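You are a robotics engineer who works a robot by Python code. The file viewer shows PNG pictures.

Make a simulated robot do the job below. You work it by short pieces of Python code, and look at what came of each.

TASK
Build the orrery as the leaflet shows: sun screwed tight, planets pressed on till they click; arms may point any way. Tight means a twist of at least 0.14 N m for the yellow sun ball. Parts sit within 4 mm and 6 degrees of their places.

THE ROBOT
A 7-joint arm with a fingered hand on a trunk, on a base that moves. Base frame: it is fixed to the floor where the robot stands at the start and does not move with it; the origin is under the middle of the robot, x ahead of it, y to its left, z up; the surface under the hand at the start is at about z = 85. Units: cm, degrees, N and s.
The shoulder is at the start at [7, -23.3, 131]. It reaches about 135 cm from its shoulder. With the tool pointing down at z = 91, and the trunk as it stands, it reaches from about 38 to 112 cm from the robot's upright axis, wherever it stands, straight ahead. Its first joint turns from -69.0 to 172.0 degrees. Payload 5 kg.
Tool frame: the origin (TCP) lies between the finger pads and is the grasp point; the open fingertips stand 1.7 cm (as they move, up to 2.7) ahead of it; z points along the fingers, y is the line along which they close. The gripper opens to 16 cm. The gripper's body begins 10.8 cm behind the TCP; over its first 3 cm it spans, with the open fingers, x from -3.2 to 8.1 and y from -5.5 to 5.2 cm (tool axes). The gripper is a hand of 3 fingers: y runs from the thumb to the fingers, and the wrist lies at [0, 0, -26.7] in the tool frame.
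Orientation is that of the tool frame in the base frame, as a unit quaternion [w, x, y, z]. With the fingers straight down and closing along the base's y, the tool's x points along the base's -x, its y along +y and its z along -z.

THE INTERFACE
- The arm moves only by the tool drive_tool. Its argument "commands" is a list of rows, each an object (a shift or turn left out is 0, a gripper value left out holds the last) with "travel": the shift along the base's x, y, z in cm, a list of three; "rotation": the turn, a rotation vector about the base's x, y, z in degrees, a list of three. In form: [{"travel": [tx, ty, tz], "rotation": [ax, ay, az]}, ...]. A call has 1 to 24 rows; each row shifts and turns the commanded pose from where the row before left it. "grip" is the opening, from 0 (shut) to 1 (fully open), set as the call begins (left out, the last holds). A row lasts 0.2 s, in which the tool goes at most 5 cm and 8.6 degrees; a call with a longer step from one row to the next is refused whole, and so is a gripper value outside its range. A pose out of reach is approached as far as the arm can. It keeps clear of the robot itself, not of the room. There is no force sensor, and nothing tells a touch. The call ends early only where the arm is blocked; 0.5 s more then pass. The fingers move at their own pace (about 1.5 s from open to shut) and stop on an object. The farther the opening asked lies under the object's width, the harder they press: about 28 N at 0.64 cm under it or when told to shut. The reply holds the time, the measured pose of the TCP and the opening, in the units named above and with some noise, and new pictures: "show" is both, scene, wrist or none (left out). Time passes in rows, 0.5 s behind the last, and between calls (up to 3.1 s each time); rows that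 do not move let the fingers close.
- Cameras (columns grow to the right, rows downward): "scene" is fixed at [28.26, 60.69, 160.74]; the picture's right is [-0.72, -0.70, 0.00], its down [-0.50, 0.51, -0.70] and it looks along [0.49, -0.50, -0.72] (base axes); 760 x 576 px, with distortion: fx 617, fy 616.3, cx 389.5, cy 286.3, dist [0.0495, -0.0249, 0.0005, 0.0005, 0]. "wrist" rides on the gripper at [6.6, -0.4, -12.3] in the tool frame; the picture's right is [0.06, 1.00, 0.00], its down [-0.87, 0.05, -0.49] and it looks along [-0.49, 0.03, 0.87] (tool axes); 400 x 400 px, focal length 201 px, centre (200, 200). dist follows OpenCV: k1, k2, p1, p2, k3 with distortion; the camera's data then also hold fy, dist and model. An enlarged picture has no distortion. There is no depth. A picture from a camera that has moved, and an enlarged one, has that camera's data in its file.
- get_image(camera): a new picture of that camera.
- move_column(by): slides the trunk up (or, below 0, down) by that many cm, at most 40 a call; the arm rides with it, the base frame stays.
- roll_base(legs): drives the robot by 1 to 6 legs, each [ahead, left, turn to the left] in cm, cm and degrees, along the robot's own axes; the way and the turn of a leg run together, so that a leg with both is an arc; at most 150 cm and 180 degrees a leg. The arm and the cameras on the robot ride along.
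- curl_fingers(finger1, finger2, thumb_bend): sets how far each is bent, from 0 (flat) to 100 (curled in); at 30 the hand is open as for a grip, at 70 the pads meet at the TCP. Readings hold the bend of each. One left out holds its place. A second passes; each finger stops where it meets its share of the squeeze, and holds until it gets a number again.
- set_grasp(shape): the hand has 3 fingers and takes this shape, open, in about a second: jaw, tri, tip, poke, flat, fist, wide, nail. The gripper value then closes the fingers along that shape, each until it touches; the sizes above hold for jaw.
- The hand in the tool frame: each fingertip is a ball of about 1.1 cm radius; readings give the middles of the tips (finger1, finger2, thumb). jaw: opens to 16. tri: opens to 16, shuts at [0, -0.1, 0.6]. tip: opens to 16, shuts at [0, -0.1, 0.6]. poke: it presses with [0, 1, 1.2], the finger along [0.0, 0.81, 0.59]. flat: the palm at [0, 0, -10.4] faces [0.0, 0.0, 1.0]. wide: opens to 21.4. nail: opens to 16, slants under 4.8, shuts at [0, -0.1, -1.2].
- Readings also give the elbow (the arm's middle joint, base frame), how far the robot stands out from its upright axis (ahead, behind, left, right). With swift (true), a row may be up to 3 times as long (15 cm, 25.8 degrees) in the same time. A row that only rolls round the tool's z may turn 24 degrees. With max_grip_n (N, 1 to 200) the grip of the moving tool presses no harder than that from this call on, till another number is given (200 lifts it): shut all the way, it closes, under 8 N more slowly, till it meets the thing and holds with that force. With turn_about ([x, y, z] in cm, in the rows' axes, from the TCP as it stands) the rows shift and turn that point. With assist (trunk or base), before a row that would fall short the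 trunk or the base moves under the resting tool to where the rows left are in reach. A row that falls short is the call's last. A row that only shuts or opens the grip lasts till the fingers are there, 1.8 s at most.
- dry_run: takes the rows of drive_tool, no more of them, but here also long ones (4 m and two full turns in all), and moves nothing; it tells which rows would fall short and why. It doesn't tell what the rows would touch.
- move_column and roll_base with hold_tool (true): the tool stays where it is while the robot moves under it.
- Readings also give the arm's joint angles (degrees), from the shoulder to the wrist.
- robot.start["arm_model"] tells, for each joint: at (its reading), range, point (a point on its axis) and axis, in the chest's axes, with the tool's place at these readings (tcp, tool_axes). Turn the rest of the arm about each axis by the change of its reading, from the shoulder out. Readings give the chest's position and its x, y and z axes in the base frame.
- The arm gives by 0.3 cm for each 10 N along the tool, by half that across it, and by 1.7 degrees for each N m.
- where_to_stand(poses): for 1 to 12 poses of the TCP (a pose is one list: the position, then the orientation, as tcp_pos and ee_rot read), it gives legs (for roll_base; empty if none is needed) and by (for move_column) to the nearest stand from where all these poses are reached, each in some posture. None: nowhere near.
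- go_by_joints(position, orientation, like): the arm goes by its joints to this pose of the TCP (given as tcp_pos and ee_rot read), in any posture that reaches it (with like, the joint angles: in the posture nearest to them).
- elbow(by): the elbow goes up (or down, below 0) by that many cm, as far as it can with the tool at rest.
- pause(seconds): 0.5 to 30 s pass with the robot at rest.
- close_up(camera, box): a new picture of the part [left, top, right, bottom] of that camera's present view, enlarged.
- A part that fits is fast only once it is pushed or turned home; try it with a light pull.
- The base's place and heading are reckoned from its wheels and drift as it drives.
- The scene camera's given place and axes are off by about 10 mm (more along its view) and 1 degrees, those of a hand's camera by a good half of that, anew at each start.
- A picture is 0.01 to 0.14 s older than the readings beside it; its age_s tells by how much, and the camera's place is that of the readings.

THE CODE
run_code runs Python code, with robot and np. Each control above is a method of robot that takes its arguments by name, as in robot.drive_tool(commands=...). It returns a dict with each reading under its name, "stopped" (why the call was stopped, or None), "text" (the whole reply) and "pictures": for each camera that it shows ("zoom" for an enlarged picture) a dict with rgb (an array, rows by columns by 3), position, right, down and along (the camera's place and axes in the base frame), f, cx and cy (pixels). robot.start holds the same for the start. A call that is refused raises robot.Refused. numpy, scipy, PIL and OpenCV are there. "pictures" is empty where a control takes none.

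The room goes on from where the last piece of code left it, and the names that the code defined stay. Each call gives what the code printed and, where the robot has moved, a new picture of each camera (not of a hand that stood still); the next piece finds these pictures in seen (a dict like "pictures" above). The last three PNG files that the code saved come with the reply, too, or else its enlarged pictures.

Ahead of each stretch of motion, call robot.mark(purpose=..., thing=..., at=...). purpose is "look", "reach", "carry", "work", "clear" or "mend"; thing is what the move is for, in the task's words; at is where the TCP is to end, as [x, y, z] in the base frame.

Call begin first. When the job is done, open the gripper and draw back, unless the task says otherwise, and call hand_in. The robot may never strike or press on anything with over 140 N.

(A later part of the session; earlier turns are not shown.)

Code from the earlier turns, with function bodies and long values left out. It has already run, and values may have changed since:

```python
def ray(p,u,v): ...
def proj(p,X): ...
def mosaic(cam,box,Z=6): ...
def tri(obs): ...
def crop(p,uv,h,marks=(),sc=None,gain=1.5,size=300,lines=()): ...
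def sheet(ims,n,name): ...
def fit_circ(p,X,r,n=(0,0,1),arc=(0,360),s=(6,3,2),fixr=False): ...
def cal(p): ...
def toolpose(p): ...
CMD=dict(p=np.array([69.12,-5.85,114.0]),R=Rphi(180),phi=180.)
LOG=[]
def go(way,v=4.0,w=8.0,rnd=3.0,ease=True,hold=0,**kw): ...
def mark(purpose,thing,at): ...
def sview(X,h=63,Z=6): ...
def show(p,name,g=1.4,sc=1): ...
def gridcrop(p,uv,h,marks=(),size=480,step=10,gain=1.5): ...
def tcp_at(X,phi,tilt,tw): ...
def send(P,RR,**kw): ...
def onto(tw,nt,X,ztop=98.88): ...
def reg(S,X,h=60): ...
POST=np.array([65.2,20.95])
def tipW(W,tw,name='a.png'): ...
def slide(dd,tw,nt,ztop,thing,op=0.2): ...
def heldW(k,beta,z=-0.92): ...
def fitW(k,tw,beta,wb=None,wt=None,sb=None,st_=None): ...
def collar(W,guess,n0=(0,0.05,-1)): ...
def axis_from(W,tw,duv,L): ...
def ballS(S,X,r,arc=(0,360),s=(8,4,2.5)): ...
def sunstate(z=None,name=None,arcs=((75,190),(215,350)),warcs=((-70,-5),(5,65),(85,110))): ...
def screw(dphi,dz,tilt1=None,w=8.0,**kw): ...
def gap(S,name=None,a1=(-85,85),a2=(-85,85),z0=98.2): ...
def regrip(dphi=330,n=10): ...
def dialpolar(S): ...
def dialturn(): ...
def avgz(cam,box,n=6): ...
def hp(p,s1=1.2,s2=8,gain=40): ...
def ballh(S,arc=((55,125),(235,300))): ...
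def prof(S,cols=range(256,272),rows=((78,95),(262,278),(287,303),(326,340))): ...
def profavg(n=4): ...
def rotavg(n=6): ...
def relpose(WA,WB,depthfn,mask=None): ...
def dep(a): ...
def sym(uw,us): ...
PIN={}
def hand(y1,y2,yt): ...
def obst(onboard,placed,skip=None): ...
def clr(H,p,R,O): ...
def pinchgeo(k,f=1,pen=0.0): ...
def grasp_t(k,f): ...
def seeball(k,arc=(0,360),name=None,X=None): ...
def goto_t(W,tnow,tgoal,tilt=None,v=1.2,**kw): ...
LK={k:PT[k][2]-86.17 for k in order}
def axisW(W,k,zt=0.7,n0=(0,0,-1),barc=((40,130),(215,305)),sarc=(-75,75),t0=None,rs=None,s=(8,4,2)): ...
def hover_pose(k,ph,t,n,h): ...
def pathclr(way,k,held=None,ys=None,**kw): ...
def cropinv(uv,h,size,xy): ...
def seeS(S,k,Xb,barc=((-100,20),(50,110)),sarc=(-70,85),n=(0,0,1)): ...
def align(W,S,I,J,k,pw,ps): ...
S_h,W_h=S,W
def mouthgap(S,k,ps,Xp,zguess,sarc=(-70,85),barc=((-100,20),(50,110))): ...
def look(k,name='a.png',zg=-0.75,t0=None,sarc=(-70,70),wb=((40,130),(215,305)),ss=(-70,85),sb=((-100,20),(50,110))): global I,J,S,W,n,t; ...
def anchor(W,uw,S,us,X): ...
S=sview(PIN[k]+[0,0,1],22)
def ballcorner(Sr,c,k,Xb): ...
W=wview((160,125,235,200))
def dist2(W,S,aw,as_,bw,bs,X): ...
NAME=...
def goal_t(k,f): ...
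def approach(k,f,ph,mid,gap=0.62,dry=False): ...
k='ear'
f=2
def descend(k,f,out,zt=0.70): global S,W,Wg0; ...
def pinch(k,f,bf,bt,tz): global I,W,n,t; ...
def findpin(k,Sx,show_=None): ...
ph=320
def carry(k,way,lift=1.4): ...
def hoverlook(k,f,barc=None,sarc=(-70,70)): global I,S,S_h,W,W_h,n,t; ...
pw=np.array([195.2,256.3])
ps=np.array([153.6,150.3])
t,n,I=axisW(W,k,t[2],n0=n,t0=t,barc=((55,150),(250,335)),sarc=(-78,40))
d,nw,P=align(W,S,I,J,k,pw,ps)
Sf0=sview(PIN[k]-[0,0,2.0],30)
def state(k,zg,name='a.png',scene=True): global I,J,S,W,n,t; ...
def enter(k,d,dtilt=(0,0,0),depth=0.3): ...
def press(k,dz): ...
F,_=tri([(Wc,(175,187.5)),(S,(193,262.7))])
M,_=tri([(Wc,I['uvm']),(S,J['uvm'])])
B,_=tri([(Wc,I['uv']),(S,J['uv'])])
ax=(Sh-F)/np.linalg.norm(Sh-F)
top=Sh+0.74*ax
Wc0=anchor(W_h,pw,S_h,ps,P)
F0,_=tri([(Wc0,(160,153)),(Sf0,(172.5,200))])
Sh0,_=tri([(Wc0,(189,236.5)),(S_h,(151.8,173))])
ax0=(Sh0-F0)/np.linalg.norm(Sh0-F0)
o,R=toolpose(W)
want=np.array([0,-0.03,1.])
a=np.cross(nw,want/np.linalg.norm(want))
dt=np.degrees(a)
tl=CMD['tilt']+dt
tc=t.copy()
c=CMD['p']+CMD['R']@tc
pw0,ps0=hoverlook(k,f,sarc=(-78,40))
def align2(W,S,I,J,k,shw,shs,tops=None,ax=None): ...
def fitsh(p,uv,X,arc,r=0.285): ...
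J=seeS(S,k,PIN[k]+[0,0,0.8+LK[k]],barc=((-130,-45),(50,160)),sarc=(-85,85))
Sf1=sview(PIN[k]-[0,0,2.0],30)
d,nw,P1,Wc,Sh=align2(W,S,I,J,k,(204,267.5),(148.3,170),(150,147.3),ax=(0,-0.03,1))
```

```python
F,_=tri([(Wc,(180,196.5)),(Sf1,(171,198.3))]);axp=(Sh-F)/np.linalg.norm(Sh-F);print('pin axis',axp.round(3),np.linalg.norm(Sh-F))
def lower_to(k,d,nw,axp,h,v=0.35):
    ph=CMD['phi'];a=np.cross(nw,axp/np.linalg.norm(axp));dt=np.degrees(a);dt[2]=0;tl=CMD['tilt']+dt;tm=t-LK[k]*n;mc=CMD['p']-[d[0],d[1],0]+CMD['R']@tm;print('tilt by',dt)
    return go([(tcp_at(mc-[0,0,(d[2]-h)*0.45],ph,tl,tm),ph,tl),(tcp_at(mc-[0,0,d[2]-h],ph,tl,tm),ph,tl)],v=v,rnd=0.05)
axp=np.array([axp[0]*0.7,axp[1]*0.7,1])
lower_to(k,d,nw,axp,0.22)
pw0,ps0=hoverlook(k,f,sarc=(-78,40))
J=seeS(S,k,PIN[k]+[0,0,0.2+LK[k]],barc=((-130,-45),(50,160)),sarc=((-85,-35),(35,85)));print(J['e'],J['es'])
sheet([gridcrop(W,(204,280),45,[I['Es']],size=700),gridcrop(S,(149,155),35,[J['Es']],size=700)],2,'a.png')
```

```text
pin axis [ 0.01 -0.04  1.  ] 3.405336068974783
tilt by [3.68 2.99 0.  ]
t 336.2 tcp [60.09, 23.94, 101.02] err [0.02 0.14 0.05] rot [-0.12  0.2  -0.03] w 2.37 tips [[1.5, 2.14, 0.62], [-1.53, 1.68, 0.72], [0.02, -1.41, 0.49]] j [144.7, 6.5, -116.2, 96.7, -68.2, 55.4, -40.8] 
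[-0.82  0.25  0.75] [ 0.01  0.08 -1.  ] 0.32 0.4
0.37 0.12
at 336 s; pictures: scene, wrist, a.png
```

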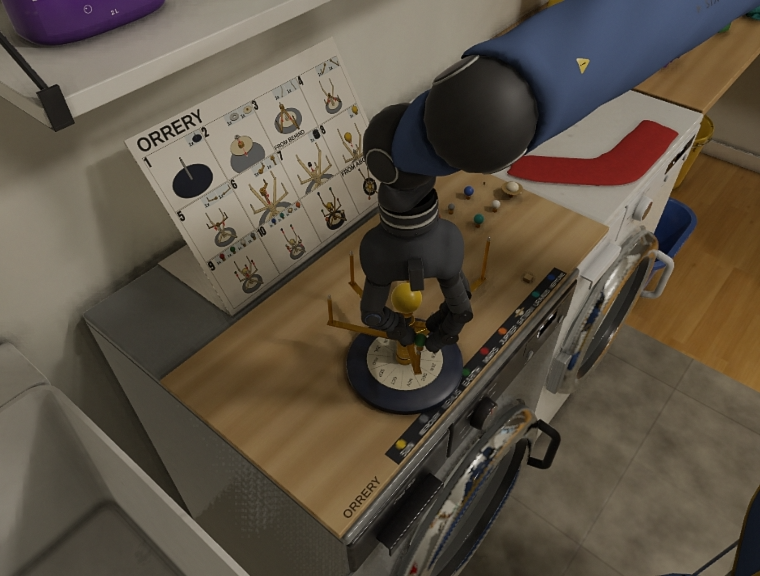

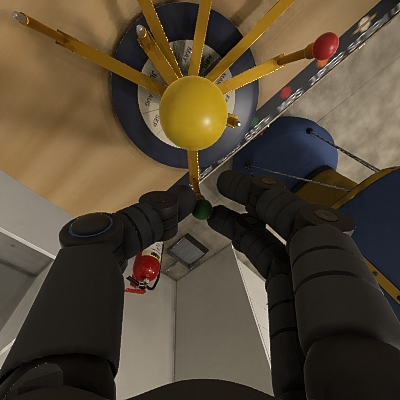

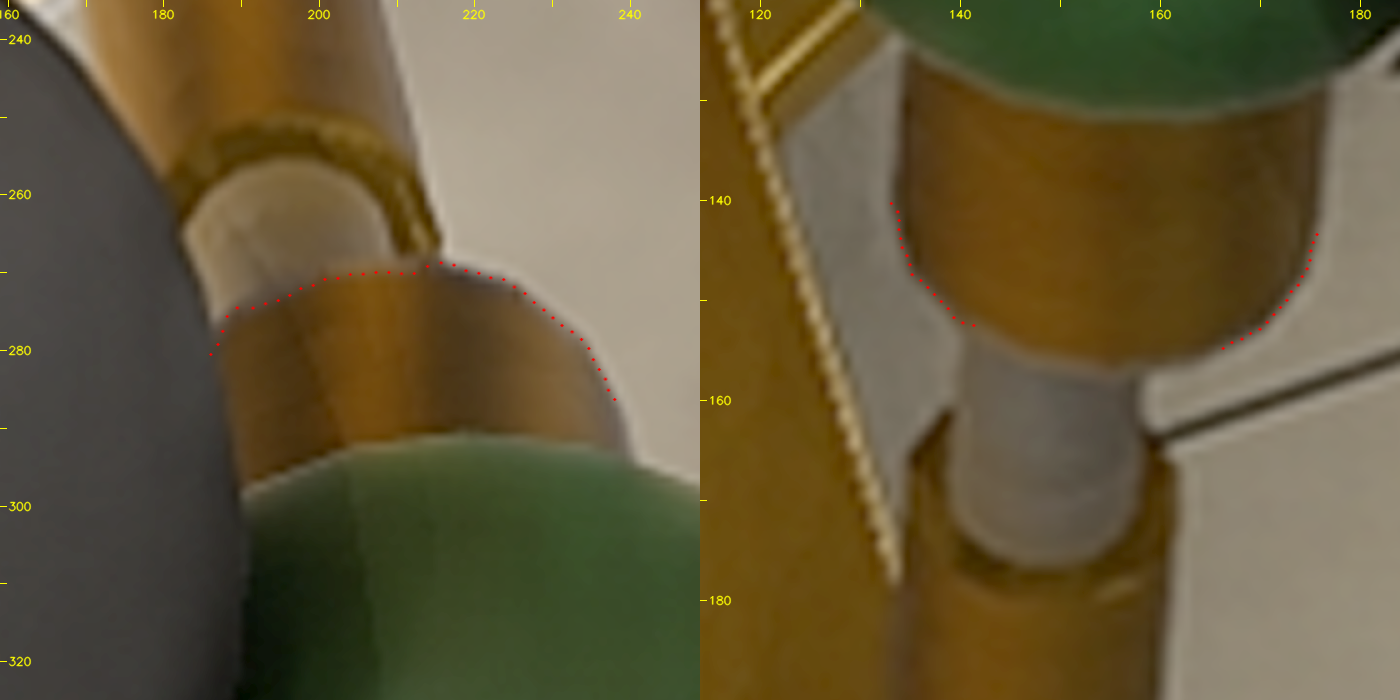

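```python
d,nw,P1,Wc,Sh=align2(W,S,I,J,k,(196.8,268.3),(148.3,170),(150,147.3),ax=(0.01,-0.04,1));print('axis by wrist',(toolpose(W)[1]@n).round(3))
for L in LOG[-5:]: print(L['t'],L['tcp_pos'],L['joint angles'],L['chest position'],L['chest axes'][2])
```

```text
top off the scene ray [ 0.01  0.01 -0.  ]
mouth-top [-0.04 -0.08  0.21] ball-top [-0.03 -0.12  1.77] planet axis [ 0.01 -0.02  1.  ] 1.57 res 0.008 0.006
axis by wrist [ 0.02 -0.03  1.  ]
327.4 [85.09, -21.72, 88.43] [142.6, 37.7, -143.2, 95.5, -71.4, 36.9, -107.0] [0.39, -0.27, 97.13] [0.0049, -0.0033, 1.0]
331.7 [59.98, 24.12, 101.84] [145.2, 4.3, -117.7, 94.0, -70.7, 59.1, -44.2] [0.42, -0.11, 97.11] [0.0043, -0.0009, 1.0]
333.6 [60.26, 24.17, 100.35] [144.0, 5.6, -116.5, 96.0, -69.5, 55.9, -41.7] [0.38, -0.08, 97.11] [0.0039, -0.0005, 1.0]
335.1 [60.34, 24.24, 101.6] [146.4, 3.2, -117.5, 95.5, -71.1, 55.4, -42.9] [0.39, -0.07, 97.11] [0.004, -0.0005, 1.0]
336.2 [60.09, 23.94, 101.02] [144.7, 6.5, -116.2, 96.7, -68.2, 55.4, -40.8] [0.36, -0.03, 97.0] [0.0042, -0.0006, 1.0]
at 336 s; pictures: none, as the robot has not moved
```

```python
ps=np.array([150,147.3]);P=P1.copy();S_h=S
p=CMD['p']+[0.04,0.08,0]
r=send([p-[0,0,0.05],p-[0,0,0.15],p-[0,0,0.3],p-[0,0,0.42],p-[0,0,0.5]],[CMD['R']]*5)
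state(k,-0.3,'a.png')
```

```text
t 337.3 tcp [60.15, 24.1, 100.67] err [0.04 0.22 0.2 ] rot [-0.05  0.06  0.08] w 2.37 tips [[1.5, 2.14, 0.62], [-1.53, 1.68, 0.72], [0.02, -1.41, 0.49]] j [144.4, 6.4, -116.1, 96.8, -68.0, 55.0, -40.5] 
in tool [-0.82  0.25  0.75] [-0.02  0.11 -0.99] 0.29 0.53 ball px [220.41 355.84] 64.7
mouth over pin top -0.230 side -0.017 | ball-L -0.243 side 0.003 0.32 0.71
at 337 s; pictures: scene, wrist, a.png
```

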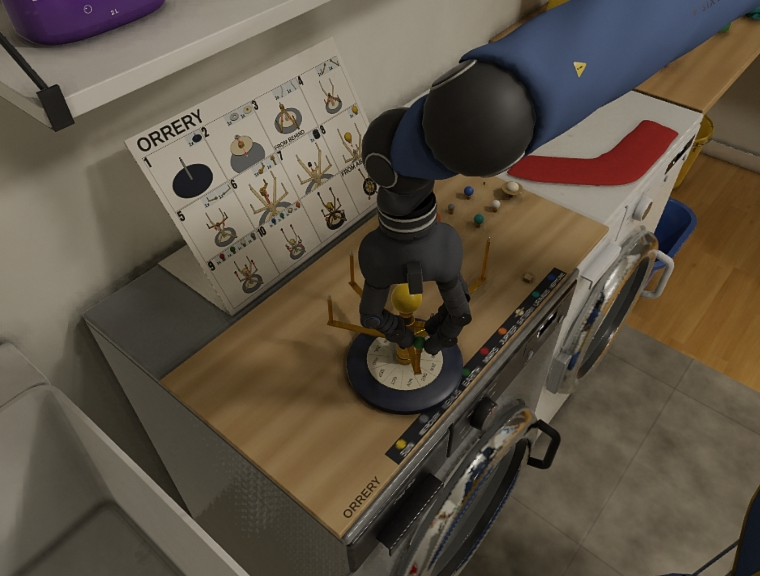

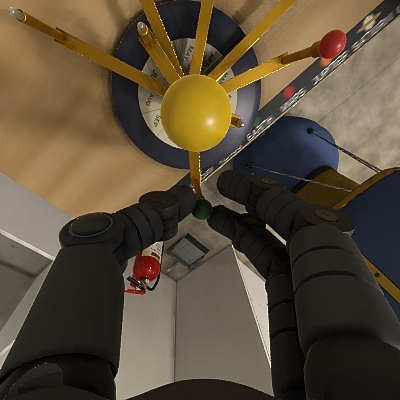

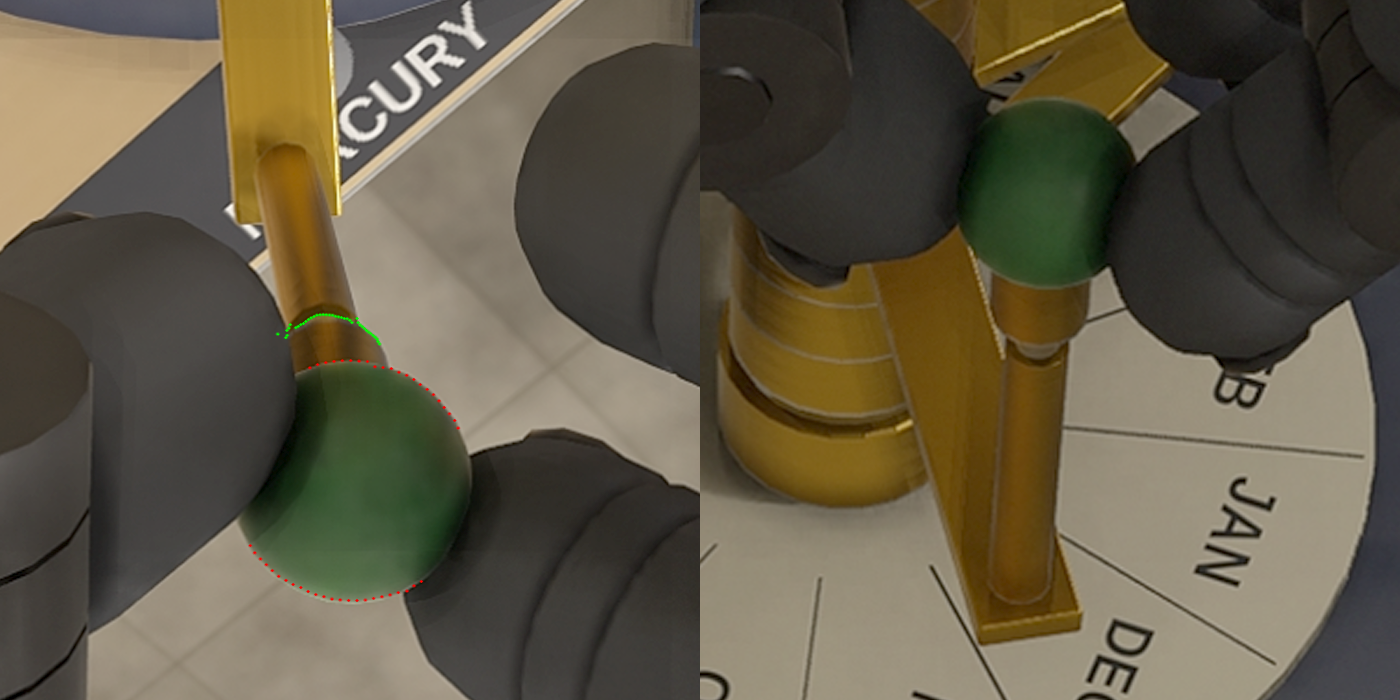

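```python
S_e=S
press(k,0.51+0.35);state(k,-1.0,'a.png')
Sp_=S;Wp_=W;Ip_,Jp_=I,J
sheet([gridcrop(S_e,proj(S,P-[0,0,2.6])[0],75,size=700),gridcrop(S,proj(S,P-[0,0,2.6])[0],75,size=700)],2,'b.png')
```

```text
t 338.4 tcp [60.08, 24.1, 99.82] err [-0.03  0.22  0.21] rot [0.1  0.12 0.08] w 2.37 tips [[1.5, 2.14, 0.62], [-1.53, 1.68, 0.72], [0.02, -1.41, 0.49]] j [143.7, 6.7, -115.9, 97.4, -67.7, 54.3, -39.8] 
in tool [-0.85  0.25  0.75] [ 0.08  0.11 -0.99] 0.23 0.36 ball px [220.12 357.85] 64.7
mouth over pin top -1.168 side -0.032 | ball-L -1.089 side -0.020 0.39 0.21
at 338 s; pictures: scene, wrist, a.png, b.png
```

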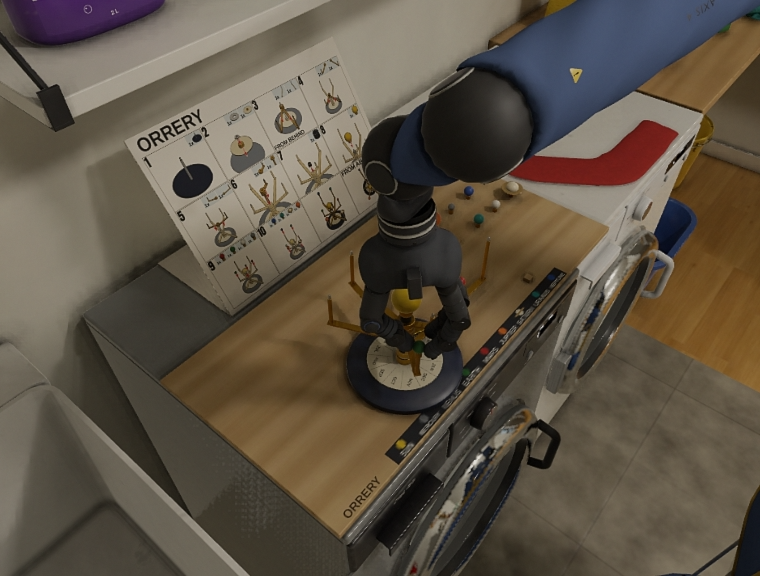

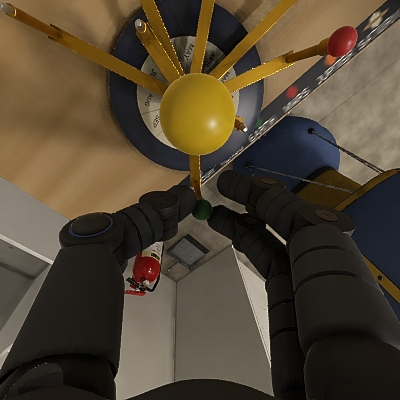

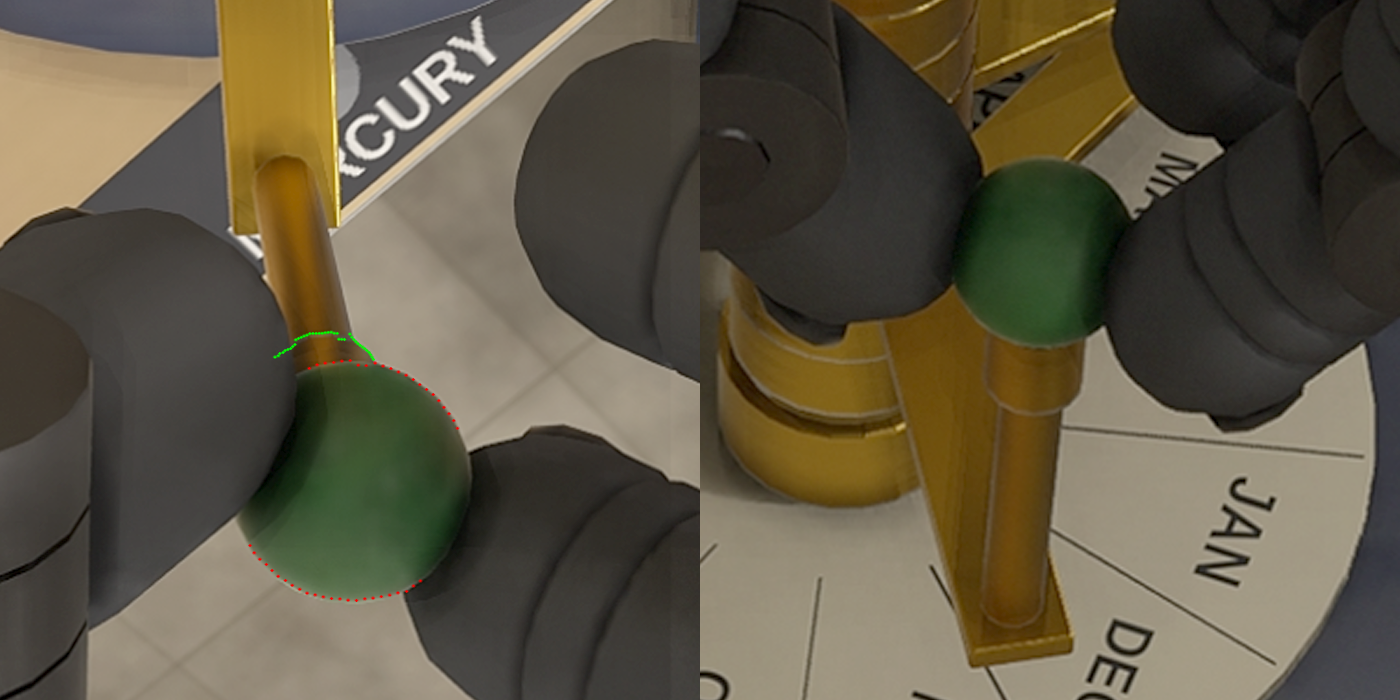

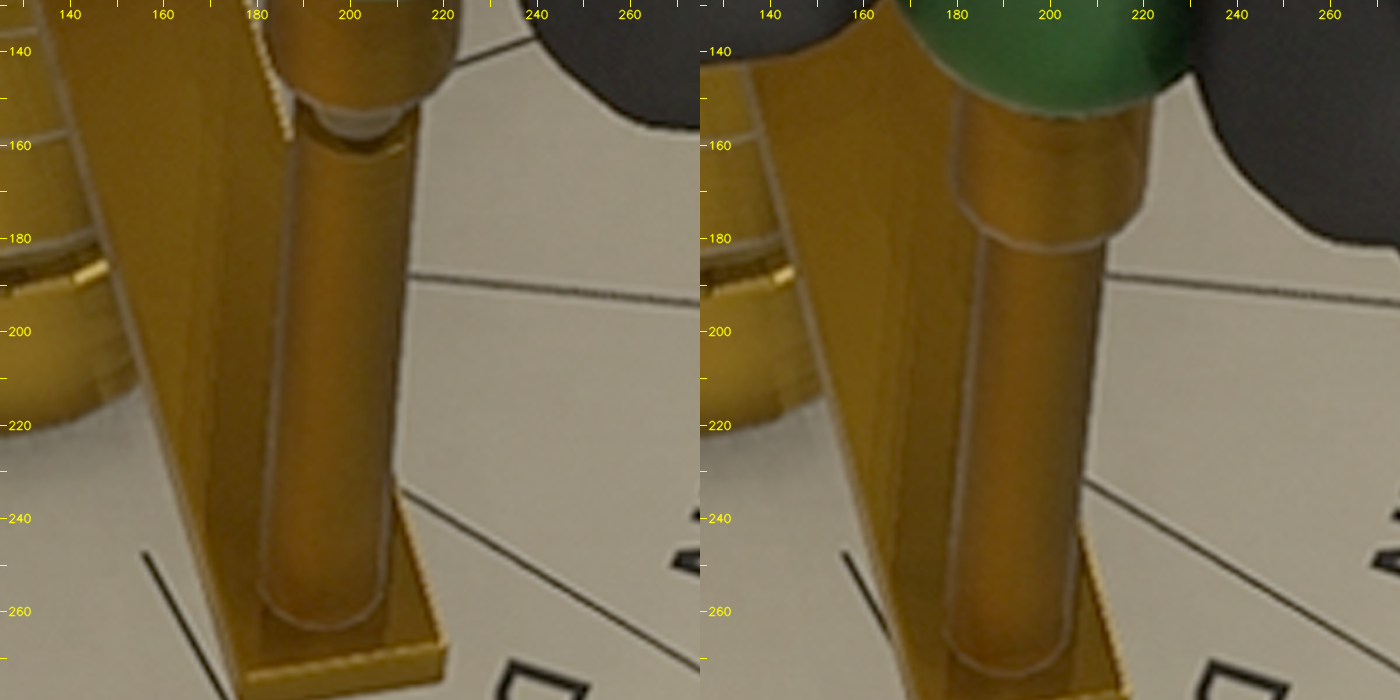

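```python
def fitfoot(W,S,uw,us):
    X0=tri([(W,uw),(S,us)])[0]
    Mw,rw,Ew,ew=fit_circ(W,X0,0.275,arc=(-70,70),fixr=True,s=(3,2,1.5));Ms,rs_,Es,es=fit_circ(S,X0,0.275,arc=(-80,80),fixr=True,s=(3,2,1.5))
    return tri([(W,proj(W,Mw)[0]),(S,proj(S,Ms)[0])])[0],Ew,Es
Wc=anchor(W,I['uv'],S,J['uv'],P+[0,0,0.55])
uw=cropinv(I['uv']+[0,-70],190,700,(287,184));F,Ew,Es=fitfoot(Wc,S,uw,(191.5,262.5))
M,_=tri([(Wc,I['uvm']),(S,J['uvm'])]);B,_=tri([(Wc,I['uv']),(S,J['uv'])])
u=lambda v:(v/np.linalg.norm(v)).round(3)
print('foot-mouth',np.linalg.norm(M-F),u(M-F),'planet',u(B-M),np.linalg.norm(B-M),'foot-ball',np.linalg.norm(B-F)-LK[k])
sheet([crop(W,(200,250),110,[Ew,I['Es']],size=700),crop(S,(200,210),80,[Es,J['Es']],size=700)],2,'a.png')
```

```text
foot-mouth 3.5991528184505137 [-0.02 -0.01  1.  ] planet [ 0.04 -0.08  1.  ] 1.5500197670587765 foot-ball 3.5345080597024197
at 338 s; pictures: a.png
```

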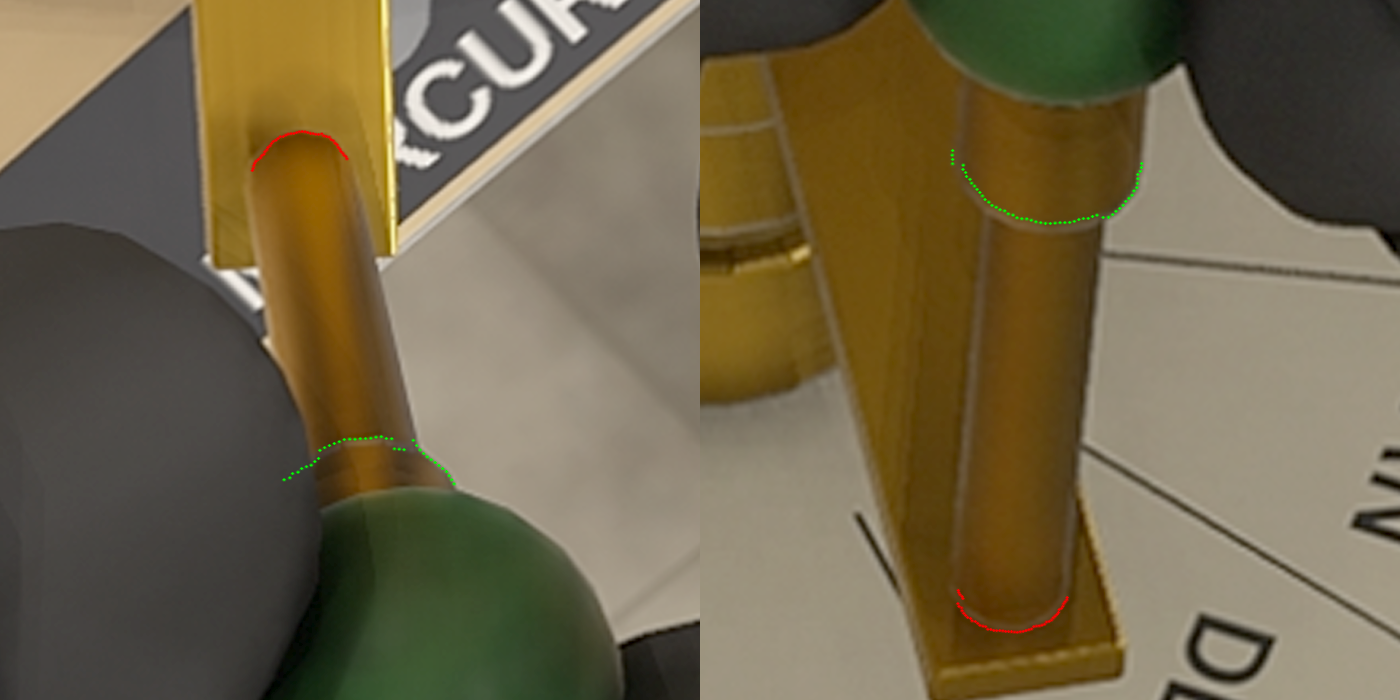

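```python
def outdir(k):
    e=PIN[k][:2]-POST;return np.r_[e/np.linalg.norm(e),0]
p=CMD['p'].copy();mv=np.array([-0.2,0.2,-0.18])
r=send([p+mv*s for s in(0.3,0.65,1)],[CMD['R']]*3)
state(k,-1.3,'a.png')
def seat(k,uw,us,Lp=None):
    Wc=anchor(W,I['uv'],S,J['uv'],P+[0,0,LK[k]-0.9]);F,Ew,Es=fitfoot(Wc,S,uw,us)
    M,_=tri([(Wc,I['uvm']),(S,J['uvm'])]);B,_=tri([(Wc,I['uv']),(S,J['uv'])])
    print('foot-mouth %.3f'%np.linalg.norm(M-F),u(M-F),'planet',u(B-M),'foot-ball-L %.3f'%(np.linalg.norm(B-F)-LK[k]),'foot',F.round(2))
    sheet([crop(W,(proj(Wc,F)[0]+I['uvm'])/2,110,[Ew,I['Es']],size=600),crop(S,(proj(S,F)[0]+J['uv'])/2,110,[Es,J['Es']],size=600)],2,'b.png');return F
```

```text
t 339.2 tcp [59.97, 24.32, 99.51] err [0.06 0.24 0.08] rot [-0.12  0.2  -0.03] w 2.37 tips [[1.5, 2.14, 0.62], [-1.53, 1.68, 0.72], [0.02, -1.41, 0.49]] j [143.5, 6.7, -115.7, 97.6, -67.6, 54.0, -39.5] 
in tool [-0.84  0.25  0.75] [ 0.09  0.1  -0.99] 0.23 0.36 ball px [220.14 357.44] 64.7
mouth over pin top -1.541 side 0.016 | ball-L -1.491 side 0.050 0.35 0.24
at 339 s; pictures: scene, wrist, a.png
```

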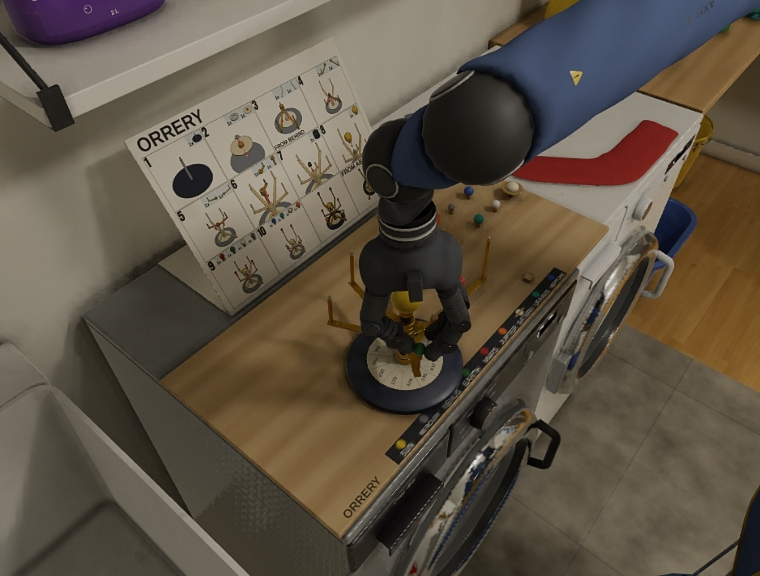

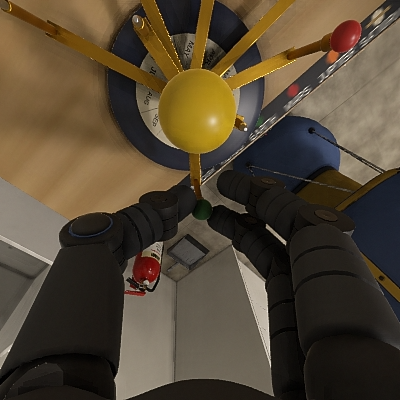

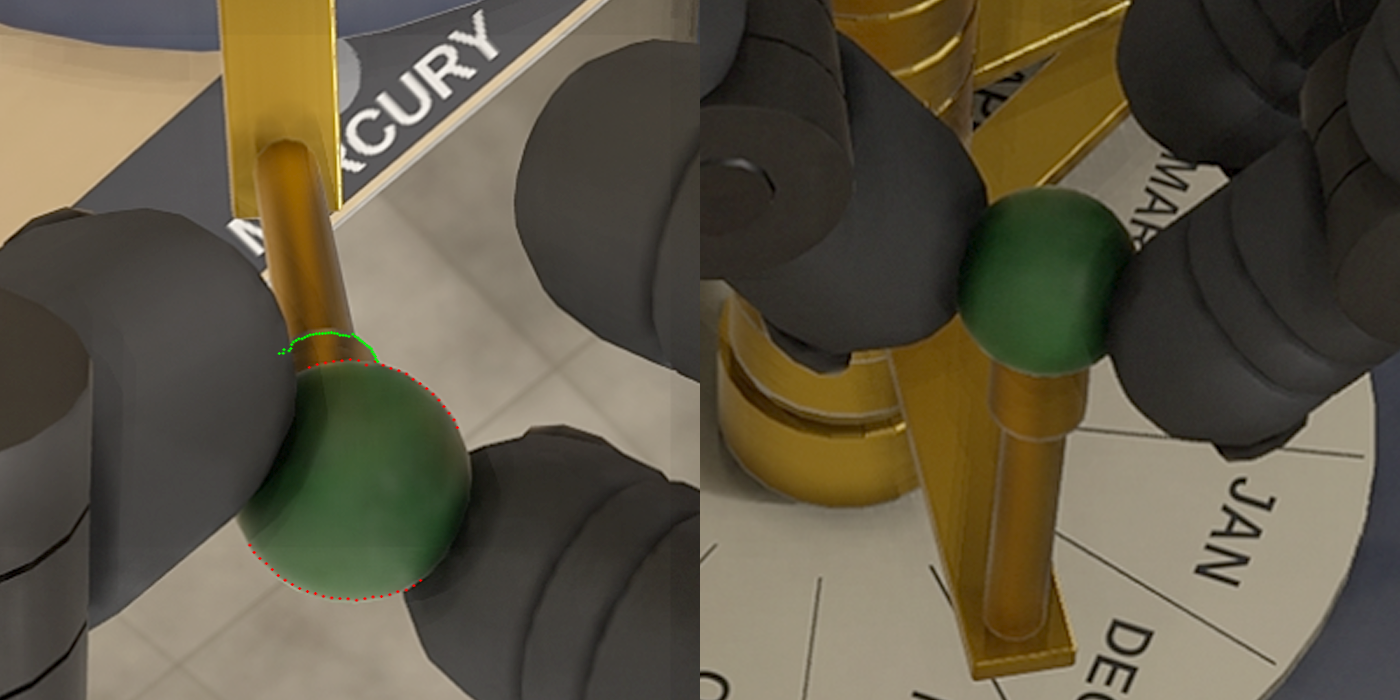

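```python
F=seat(k,cropinv(I['uv']+[0,-70],190,700,(288,167)),cropinv(proj(S,PIN[k]-[0,0,0.8])[0],150,700,(316,613)))
Sx4=cal(mosaic('scene',[380,280,460,390]));show(Sx4,'a.png',g=1.7,sc=2)
```

```text
foot-mouth 3.578 [-0.05  0.01  1.  ] planet [ 0.04 -0.08  1.  ] foot-ball-L 3.478 foot [59.15 25.06 94.28]
at 339 s; pictures: b.png, a.png
```

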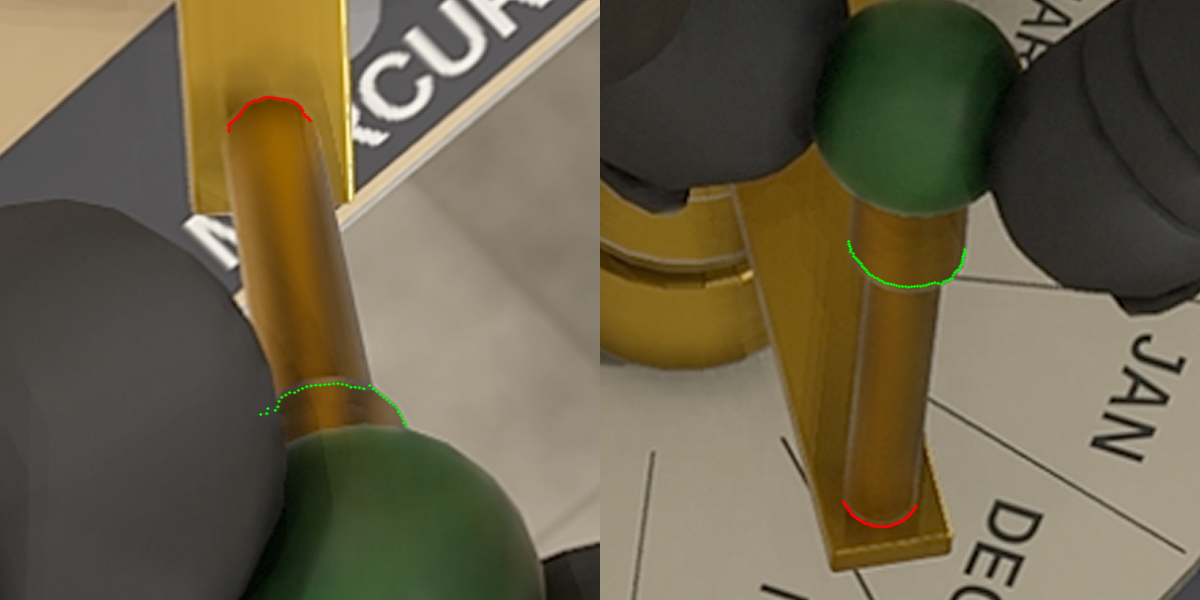

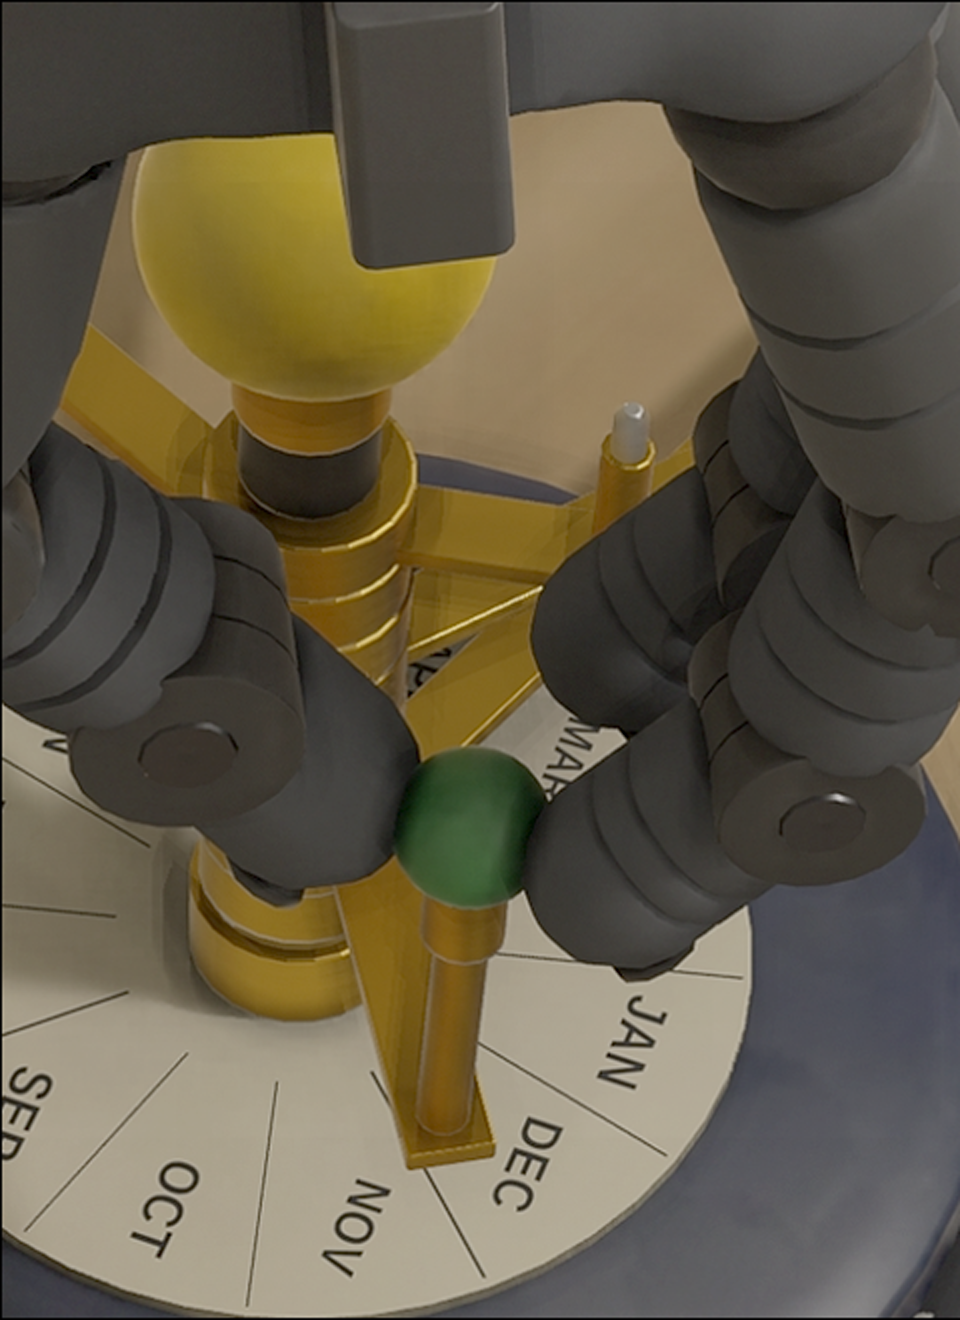

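```python
p=CMD['p'].copy();mv=np.array([0.36,-0.30,0.95])
r=send([p+mv*s for s in(0.2,0.5,0.8,1)],[CMD['R']]*4)
state(k,-0.2,'a.png')
```

```text
t 340.6 tcp [60.32, 23.94, 100.4] err [0.05 0.16 0.02] rot [ 0.13  0.22 -0.14] w 2.38 tips [[1.5, 2.14, 0.62], [-1.53, 1.68, 0.72], [0.02, -1.41, 0.49]] j [144.2, 6.7, -116.1, 96.9, -68.2, 54.8, -40.6] 
in tool [-0.83  0.24  0.75] [ 0.07  0.09 -0.99] 0.16 0.37 ball px [219.89 356.21] 64.6
mouth over pin top -0.217 side -0.050 | ball-L -0.105 side -0.000 0.37 0.25
at 341 s; pictures: scene, wrist, a.png
```

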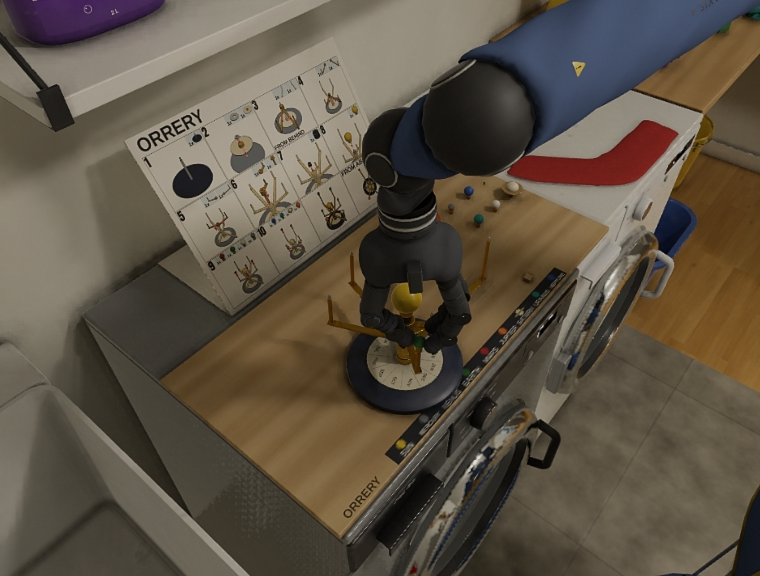

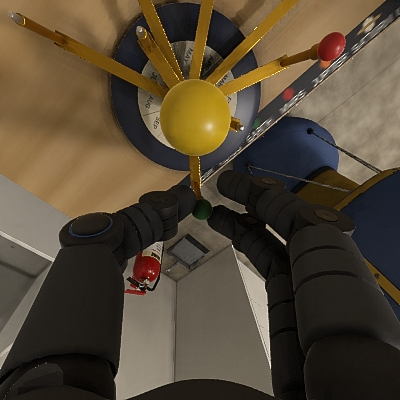

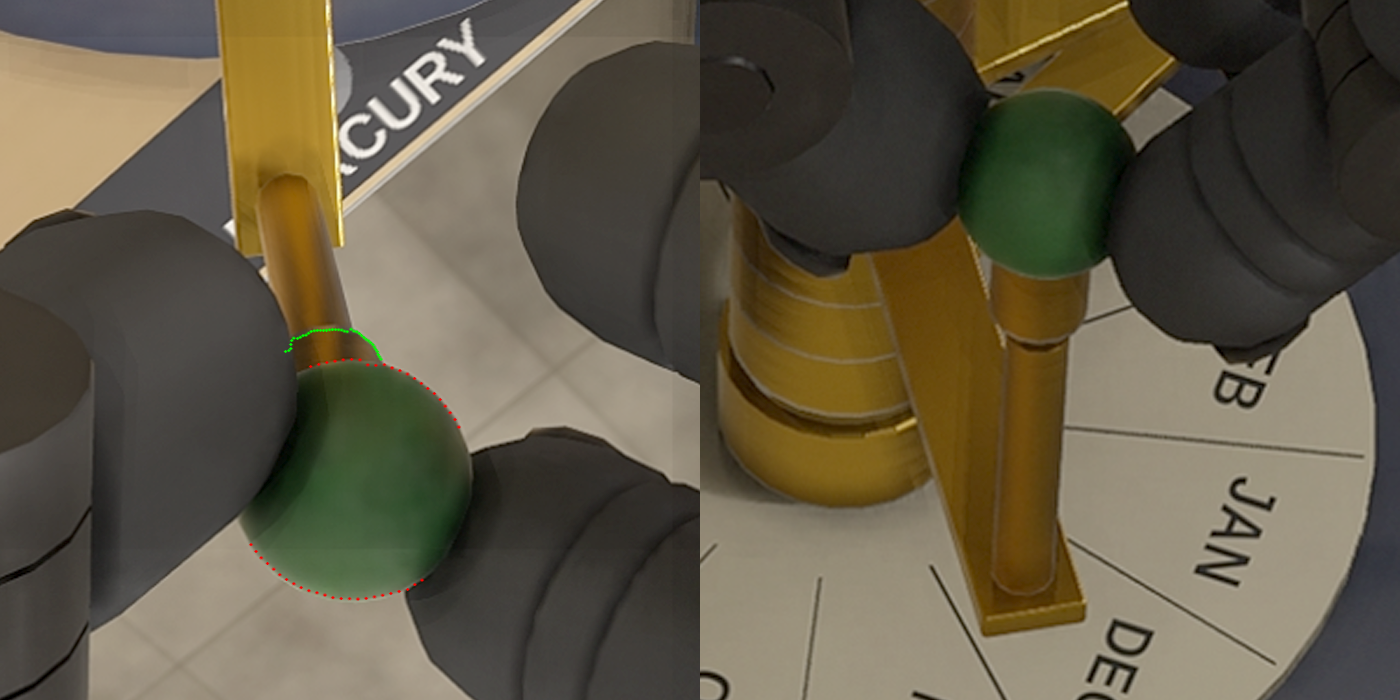

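```python
print(CMD['p']);mark('mend',NAME[k],[60.1,23.9,101.1])
p=CMD['p'].copy();q=np.array([60.10,23.89,101.08])
r=send([p+(q-p)*np.array([a,a,b]) for a,b in((0.6,0.25),(1,0.65),(1,1))],[CMD['R']]*3)
pw0,ps0=hoverlook(k,f,sarc=(-78,40))
J=seeS(S,k,PIN[k]+[0,0,0.2+LK[k]],barc=((-130,-45),(50,160)),sarc=((-85,-35),(35,85)));print(J['e'],J['es'])
Sf1=sview(PIN[k]-[0,0,2.0],30)
sheet([gridcrop(W,(204,280),45,[I['Es']],size=600),gridcrop(S,(149,155),35,[J['Es']],size=600),gridcrop(W,(180,185),45,size=600),gridcrop(Sf1,(172,200),35,size=600)],2,'a.png')
```

```text
[ 60.27  23.78 100.38]
t 341.5 tcp [60.2, 23.96, 101.12] err [0.1  0.07 0.04] rot [-0.02  0.16 -0.14] w 2.38 tips [[1.5, 2.14, 0.62], [-1.53, 1.68, 0.72], [0.02, -1.41, 0.49]] j [144.6, 6.4, -116.1, 96.5, -68.5, 55.4, -41.0] 
[-0.82  0.25  0.75] [ 0.03  0.09 -1.  ] 0.24 0.43
0.41 0.1
at 342 s; pictures: scene, wrist, a.png
```

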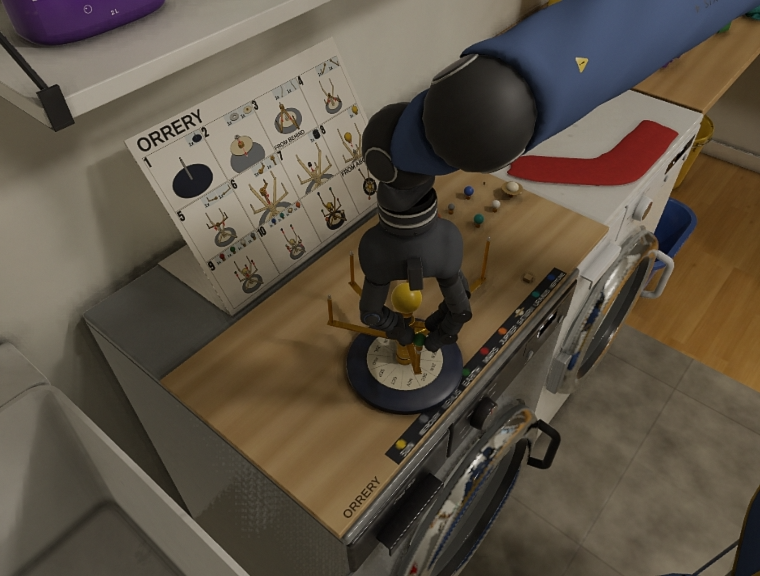

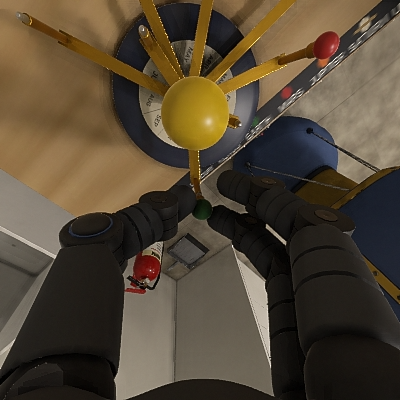

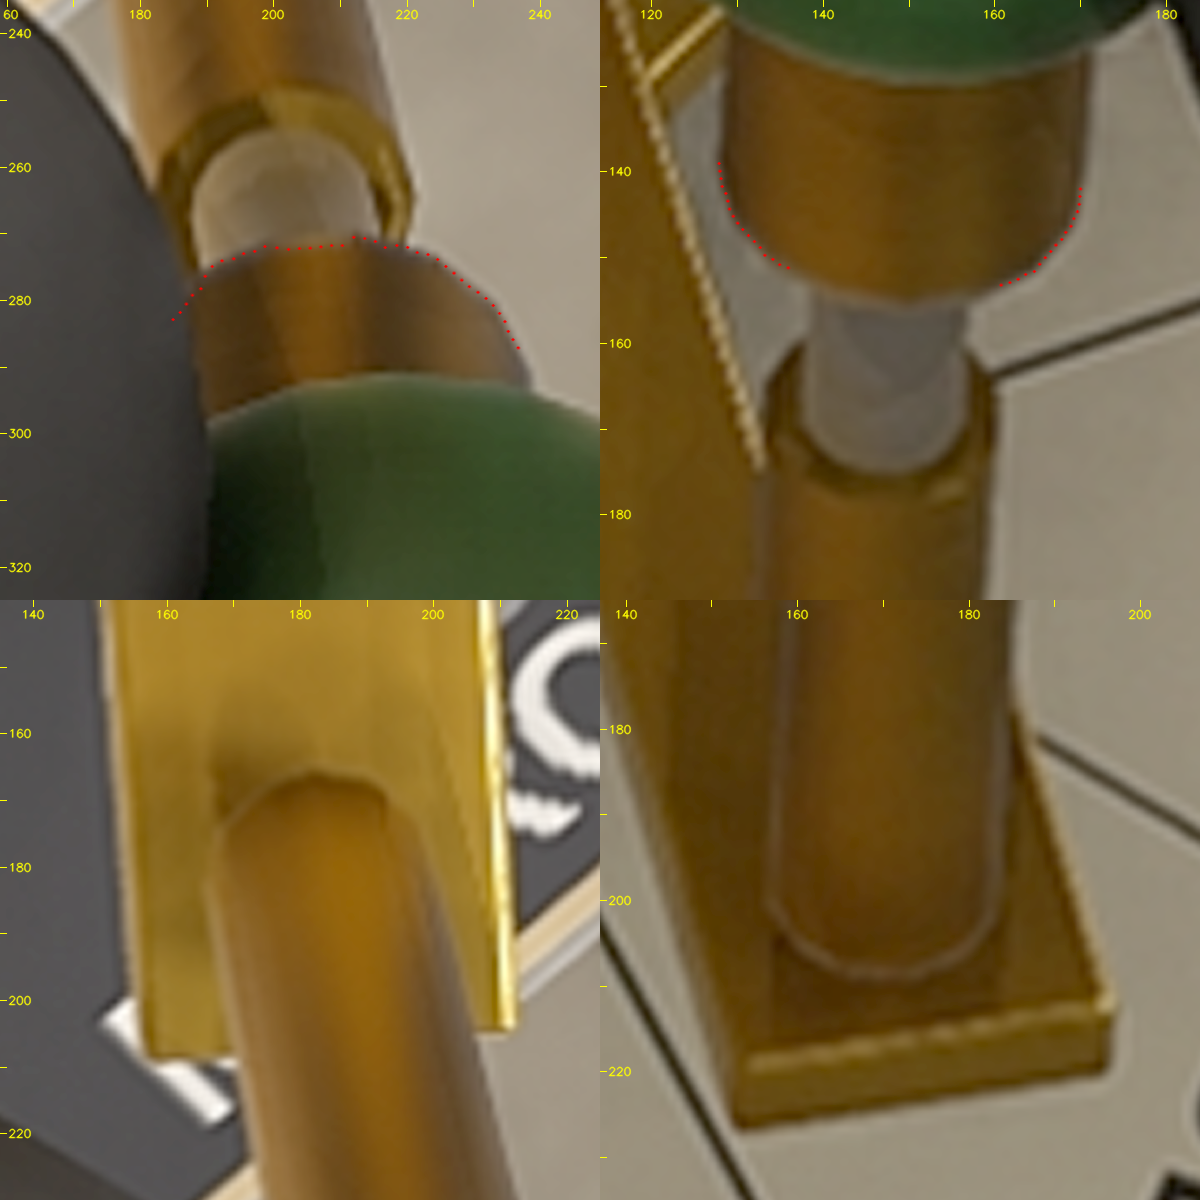

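```python
d,nw,P1,Wc,Sh=align2(W,S,I,J,k,(202,265.8),(147.2,168.5),None,ax=(0.01,-0.04,1));print('axis by wrist',(toolpose(W)[1]@n).round(3))
F,_=tri([(Wc,(181.8,180)),(Sf1,(170.2,197.7))]);axp=(Sh-F)/np.linalg.norm(Sh-F);print('pin axis',axp.round(3),np.linalg.norm(Sh-F))
```

```text
mouth-top [-0.01  0.02  0.26] ball-top [ 0.03 -0.04  1.86] planet axis [ 0.02 -0.04  1.  ] 1.6 res 0.002 0.003
axis by wrist [ 0.02 -0.04  1.  ]
pin axis [ 0.02 -0.04  1.  ] 3.394649622355296
at 342 s; pictures: none, as the robot has not moved
```

```python
ps=proj(S,P1)[0];P=P1.copy();S_h=S;F_rest=F.copy()
mark('work',NAME[k],CMD['p']-[0,0,1.1])
p=CMD['p'].copy();eo=outdir(k)
r=send([p-[0,0,0.12],p-[0,0,0.3],p-[0,0,0.5],p-[0,0,0.7]+eo*0.03,p-[0,0,0.86]+eo*0.07],[CMD['R']]*5)
state(k,-0.6,'a.png')
```

```text
t 342.8 tcp [60.12, 24.07, 100.4] err [0.08 0.14 0.18] rot [-0.01  0.16  0.08] w 2.38 tips [[1.5, 2.14, 0.62], [-1.53, 1.68, 0.72], [0.02, -1.41, 0.49]] j [144.0, 6.6, -115.8, 97.0, -68.2, 54.7, -40.4] 
in tool [-0.82  0.25  0.75] [ 0.02  0.1  -1.  ] 0.27 0.29 ball px [220.13 355.91] 64.7
mouth over pin top -0.645 side 0.007 | ball-L -0.587 side 0.039 0.48 0.22
at 343 s; pictures: scene, wrist, a.png
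```

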